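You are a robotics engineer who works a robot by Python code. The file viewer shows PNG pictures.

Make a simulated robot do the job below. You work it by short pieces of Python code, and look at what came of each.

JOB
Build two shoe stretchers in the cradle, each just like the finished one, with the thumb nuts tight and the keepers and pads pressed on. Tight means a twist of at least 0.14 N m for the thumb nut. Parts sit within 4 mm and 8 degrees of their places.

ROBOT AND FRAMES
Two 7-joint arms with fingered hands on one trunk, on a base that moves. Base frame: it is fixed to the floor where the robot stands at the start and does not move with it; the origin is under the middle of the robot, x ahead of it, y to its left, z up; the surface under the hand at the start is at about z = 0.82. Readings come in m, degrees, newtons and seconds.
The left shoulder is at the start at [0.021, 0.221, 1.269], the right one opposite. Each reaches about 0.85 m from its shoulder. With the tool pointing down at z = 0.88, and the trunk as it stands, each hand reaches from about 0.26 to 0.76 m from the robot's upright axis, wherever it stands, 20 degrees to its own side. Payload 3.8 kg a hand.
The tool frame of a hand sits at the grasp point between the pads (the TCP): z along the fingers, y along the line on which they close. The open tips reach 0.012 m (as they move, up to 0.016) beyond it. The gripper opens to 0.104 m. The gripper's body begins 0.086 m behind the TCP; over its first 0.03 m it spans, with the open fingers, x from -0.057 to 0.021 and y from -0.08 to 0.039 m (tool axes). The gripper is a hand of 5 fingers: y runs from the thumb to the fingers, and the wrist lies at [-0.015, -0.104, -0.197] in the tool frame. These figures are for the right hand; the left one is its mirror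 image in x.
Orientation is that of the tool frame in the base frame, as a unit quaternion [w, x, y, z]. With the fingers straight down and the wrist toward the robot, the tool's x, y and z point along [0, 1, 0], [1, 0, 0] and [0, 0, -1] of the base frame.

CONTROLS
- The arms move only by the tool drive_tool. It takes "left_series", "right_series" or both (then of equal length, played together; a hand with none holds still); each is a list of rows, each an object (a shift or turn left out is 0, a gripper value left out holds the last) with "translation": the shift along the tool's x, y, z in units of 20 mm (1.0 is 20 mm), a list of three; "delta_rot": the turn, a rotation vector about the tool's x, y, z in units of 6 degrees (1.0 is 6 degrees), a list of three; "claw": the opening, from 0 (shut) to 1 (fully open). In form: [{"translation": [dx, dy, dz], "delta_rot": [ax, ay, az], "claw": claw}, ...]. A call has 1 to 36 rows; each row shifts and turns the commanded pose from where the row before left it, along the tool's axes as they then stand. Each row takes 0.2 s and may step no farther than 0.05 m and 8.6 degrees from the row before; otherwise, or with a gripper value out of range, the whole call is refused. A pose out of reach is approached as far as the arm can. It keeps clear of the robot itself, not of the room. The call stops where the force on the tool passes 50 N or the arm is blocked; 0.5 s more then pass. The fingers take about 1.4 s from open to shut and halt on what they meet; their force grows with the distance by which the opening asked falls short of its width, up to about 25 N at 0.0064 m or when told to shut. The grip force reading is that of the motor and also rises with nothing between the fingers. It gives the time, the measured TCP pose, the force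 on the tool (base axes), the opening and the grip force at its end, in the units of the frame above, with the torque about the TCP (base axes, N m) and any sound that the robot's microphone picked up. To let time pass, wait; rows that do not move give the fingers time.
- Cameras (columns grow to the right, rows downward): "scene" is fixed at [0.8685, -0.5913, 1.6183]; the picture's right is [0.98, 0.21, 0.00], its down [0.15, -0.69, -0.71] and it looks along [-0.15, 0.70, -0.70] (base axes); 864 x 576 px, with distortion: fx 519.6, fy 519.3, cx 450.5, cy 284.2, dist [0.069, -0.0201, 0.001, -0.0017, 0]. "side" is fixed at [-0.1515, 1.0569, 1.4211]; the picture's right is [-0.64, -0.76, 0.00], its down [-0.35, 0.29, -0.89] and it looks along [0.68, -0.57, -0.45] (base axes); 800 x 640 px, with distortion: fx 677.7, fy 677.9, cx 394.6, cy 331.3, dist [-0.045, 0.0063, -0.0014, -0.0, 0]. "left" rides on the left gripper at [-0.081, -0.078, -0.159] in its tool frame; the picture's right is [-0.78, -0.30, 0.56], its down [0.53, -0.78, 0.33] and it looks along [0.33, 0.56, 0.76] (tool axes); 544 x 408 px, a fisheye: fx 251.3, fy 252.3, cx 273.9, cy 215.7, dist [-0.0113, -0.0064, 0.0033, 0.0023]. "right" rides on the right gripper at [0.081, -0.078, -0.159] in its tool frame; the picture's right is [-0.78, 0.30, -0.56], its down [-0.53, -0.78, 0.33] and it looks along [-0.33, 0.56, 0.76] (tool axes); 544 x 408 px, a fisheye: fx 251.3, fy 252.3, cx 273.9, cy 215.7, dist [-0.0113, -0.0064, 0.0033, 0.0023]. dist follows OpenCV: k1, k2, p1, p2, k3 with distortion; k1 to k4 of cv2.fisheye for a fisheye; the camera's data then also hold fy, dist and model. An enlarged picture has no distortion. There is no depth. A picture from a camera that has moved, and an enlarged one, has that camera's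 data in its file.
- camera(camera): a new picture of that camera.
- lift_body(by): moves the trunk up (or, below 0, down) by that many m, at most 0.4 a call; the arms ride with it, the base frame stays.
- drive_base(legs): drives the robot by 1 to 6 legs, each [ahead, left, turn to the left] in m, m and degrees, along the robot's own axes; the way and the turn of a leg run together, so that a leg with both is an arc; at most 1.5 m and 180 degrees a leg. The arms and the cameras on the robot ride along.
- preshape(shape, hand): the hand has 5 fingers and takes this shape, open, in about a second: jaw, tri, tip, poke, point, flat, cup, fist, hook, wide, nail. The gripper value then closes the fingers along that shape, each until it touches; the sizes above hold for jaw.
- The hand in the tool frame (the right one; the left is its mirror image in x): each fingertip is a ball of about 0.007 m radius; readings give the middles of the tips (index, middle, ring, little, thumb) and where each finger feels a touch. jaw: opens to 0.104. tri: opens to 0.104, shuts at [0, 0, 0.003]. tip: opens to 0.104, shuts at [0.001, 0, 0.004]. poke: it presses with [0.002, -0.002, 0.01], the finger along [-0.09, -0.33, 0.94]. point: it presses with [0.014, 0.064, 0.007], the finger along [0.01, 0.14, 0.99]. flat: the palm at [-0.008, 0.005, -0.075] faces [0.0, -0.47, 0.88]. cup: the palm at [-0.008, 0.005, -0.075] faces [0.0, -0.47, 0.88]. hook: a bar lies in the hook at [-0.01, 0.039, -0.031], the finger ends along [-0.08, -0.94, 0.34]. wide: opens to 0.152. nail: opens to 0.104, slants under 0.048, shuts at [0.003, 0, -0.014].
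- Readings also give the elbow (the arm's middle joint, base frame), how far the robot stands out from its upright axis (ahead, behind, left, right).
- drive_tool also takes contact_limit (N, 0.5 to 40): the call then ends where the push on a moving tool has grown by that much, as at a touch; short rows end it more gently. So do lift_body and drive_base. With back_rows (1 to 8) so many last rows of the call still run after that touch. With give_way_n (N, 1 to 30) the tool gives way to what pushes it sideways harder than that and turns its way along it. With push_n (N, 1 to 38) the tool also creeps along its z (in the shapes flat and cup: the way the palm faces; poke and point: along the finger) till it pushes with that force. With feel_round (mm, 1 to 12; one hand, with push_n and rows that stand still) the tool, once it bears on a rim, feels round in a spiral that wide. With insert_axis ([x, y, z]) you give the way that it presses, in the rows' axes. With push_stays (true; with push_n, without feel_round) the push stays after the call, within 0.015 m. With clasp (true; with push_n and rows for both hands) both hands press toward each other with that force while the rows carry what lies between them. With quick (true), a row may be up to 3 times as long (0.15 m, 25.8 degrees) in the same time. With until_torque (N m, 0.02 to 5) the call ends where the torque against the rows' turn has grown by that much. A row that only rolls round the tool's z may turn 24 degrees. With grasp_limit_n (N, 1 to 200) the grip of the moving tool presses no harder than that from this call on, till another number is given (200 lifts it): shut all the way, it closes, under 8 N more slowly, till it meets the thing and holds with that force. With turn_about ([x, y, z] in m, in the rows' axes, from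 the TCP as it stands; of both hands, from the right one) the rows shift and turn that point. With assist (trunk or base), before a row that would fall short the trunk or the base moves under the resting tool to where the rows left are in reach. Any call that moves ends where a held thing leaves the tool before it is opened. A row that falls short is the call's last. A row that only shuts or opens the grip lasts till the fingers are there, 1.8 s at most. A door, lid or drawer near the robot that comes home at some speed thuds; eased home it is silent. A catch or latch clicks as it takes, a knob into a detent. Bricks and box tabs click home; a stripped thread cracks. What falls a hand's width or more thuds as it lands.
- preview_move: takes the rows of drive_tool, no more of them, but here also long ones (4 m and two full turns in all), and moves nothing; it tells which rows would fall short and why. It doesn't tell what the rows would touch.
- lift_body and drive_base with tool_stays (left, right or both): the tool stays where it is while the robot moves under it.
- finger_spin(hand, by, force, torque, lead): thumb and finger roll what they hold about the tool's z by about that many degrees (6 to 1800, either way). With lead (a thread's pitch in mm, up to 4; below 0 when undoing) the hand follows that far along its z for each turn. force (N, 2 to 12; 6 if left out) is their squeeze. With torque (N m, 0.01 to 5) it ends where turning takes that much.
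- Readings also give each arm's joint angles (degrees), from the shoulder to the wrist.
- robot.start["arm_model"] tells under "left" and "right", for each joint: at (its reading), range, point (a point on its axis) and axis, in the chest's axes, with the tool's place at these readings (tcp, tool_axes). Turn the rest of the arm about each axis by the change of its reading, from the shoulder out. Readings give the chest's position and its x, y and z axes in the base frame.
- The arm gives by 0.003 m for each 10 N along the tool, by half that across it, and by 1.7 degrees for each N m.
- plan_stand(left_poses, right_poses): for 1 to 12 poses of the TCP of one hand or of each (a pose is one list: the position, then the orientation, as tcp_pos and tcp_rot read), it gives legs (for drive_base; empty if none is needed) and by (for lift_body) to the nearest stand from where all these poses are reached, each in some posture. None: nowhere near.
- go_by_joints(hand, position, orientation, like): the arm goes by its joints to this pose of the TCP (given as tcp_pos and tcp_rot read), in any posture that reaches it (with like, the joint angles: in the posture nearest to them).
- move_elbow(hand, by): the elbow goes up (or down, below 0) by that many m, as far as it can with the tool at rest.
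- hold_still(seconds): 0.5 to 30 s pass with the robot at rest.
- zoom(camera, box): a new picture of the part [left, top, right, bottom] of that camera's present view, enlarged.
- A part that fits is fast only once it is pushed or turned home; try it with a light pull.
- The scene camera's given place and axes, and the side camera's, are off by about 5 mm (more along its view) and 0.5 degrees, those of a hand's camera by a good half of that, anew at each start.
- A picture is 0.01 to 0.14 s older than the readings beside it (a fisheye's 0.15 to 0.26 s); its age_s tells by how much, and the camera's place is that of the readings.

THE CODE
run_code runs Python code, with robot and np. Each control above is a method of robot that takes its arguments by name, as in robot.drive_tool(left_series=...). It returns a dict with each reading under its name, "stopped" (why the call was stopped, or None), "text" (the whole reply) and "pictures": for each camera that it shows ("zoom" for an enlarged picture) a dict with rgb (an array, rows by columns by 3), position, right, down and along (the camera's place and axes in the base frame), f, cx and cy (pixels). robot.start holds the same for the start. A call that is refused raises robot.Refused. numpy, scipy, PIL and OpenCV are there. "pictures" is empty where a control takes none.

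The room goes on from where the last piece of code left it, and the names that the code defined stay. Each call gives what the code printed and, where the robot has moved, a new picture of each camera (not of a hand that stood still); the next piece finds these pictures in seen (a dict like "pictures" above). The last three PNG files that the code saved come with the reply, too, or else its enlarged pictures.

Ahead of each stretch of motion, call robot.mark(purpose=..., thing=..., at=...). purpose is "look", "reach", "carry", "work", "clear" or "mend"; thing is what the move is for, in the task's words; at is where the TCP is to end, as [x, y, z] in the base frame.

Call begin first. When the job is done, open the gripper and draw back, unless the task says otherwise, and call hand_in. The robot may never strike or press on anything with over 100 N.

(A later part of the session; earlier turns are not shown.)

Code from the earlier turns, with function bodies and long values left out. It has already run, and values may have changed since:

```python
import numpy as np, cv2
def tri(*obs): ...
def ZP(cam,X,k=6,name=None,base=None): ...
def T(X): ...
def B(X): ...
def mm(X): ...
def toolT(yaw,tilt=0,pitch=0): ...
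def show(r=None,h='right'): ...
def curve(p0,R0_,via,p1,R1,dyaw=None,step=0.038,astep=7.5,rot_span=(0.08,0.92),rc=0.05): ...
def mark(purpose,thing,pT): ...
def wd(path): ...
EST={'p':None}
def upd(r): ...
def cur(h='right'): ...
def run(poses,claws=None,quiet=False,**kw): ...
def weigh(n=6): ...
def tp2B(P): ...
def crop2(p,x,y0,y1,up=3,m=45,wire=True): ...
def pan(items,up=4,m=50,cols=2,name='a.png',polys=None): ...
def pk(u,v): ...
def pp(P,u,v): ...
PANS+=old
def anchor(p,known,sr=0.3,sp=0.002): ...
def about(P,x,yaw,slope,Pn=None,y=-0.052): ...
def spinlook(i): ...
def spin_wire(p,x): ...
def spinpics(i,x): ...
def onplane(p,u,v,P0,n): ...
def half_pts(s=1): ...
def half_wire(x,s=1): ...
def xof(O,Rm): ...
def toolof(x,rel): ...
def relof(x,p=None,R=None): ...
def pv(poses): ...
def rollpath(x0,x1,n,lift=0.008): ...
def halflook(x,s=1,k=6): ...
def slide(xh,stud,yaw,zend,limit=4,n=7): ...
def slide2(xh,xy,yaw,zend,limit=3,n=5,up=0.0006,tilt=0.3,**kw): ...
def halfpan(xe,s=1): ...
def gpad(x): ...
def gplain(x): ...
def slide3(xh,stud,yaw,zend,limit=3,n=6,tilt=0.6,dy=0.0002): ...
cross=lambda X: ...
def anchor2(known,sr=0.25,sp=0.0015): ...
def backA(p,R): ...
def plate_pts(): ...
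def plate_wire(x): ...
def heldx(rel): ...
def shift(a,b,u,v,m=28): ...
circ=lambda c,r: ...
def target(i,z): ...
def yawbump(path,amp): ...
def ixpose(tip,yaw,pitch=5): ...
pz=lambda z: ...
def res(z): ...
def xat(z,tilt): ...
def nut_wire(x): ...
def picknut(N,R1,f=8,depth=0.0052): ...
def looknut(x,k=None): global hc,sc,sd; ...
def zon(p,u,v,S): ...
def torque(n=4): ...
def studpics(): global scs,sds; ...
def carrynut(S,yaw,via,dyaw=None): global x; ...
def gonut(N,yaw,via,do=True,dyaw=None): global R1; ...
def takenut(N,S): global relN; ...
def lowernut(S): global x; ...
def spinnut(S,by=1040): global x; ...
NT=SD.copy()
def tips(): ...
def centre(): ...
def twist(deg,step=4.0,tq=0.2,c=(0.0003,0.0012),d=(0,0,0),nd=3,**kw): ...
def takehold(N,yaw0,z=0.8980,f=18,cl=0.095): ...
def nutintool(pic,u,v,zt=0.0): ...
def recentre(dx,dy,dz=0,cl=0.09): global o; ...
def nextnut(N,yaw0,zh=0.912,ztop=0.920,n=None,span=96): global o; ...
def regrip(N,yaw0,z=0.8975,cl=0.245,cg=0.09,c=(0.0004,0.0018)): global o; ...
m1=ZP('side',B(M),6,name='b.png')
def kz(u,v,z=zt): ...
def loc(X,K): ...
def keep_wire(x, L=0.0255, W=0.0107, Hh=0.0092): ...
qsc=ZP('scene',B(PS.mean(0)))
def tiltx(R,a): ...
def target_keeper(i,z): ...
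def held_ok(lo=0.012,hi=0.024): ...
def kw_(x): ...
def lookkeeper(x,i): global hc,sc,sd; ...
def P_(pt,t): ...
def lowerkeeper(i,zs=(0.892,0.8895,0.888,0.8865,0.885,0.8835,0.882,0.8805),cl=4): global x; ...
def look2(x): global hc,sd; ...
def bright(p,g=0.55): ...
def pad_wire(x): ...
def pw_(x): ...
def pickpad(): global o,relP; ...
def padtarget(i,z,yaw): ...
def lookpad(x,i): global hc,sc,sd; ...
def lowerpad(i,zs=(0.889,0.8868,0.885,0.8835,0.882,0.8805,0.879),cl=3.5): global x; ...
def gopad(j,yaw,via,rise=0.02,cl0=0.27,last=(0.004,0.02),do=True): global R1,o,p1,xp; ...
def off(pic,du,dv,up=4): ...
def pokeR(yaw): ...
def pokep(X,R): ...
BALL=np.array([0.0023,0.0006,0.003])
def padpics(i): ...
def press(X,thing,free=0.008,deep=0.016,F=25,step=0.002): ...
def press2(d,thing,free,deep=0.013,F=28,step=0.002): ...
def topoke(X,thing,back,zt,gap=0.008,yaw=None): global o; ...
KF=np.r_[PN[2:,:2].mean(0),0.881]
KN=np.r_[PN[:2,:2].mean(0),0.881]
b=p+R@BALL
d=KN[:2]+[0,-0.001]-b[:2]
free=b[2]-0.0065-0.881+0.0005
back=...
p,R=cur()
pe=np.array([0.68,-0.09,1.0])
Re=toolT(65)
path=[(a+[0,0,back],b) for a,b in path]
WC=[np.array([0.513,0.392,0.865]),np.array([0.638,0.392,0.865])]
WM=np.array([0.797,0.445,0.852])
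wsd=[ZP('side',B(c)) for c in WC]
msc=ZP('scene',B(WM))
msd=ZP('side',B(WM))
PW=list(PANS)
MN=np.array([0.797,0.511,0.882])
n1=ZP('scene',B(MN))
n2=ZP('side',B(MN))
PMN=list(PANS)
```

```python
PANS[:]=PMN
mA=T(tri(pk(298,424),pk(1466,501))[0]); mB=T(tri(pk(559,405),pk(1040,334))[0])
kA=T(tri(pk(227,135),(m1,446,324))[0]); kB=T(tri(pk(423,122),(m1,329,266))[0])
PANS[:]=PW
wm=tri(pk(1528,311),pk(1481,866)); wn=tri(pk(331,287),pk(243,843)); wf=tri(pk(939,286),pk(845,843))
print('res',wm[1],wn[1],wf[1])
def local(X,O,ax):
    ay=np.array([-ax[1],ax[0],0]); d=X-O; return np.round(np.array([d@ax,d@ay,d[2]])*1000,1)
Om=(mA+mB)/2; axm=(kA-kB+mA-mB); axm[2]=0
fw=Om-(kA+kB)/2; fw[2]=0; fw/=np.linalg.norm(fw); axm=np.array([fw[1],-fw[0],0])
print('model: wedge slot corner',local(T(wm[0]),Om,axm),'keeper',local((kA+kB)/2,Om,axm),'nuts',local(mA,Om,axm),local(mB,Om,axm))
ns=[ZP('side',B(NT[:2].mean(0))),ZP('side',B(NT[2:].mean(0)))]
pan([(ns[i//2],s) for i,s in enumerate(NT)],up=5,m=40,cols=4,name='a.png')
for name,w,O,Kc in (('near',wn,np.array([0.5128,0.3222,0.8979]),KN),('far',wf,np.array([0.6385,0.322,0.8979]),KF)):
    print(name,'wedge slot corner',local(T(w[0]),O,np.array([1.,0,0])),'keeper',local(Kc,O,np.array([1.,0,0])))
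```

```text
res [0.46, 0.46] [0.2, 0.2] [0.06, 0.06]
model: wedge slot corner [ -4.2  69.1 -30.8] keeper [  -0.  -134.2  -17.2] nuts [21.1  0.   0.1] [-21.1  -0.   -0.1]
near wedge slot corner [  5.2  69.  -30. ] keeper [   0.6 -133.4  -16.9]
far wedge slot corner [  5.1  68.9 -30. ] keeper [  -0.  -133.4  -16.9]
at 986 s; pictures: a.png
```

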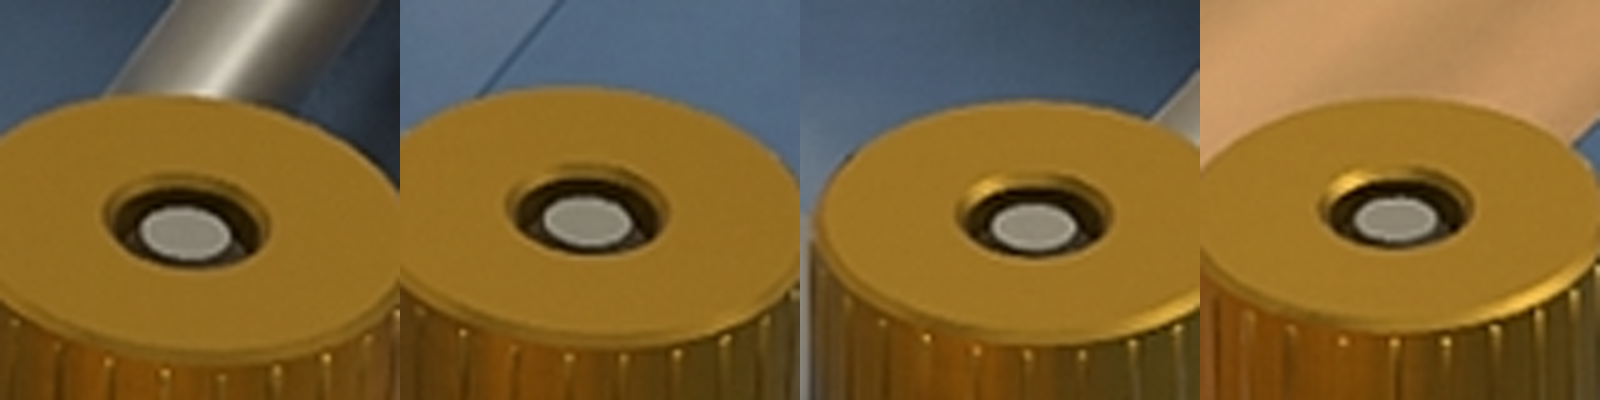

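Request:
hand_in()

```text
Handed in.
```

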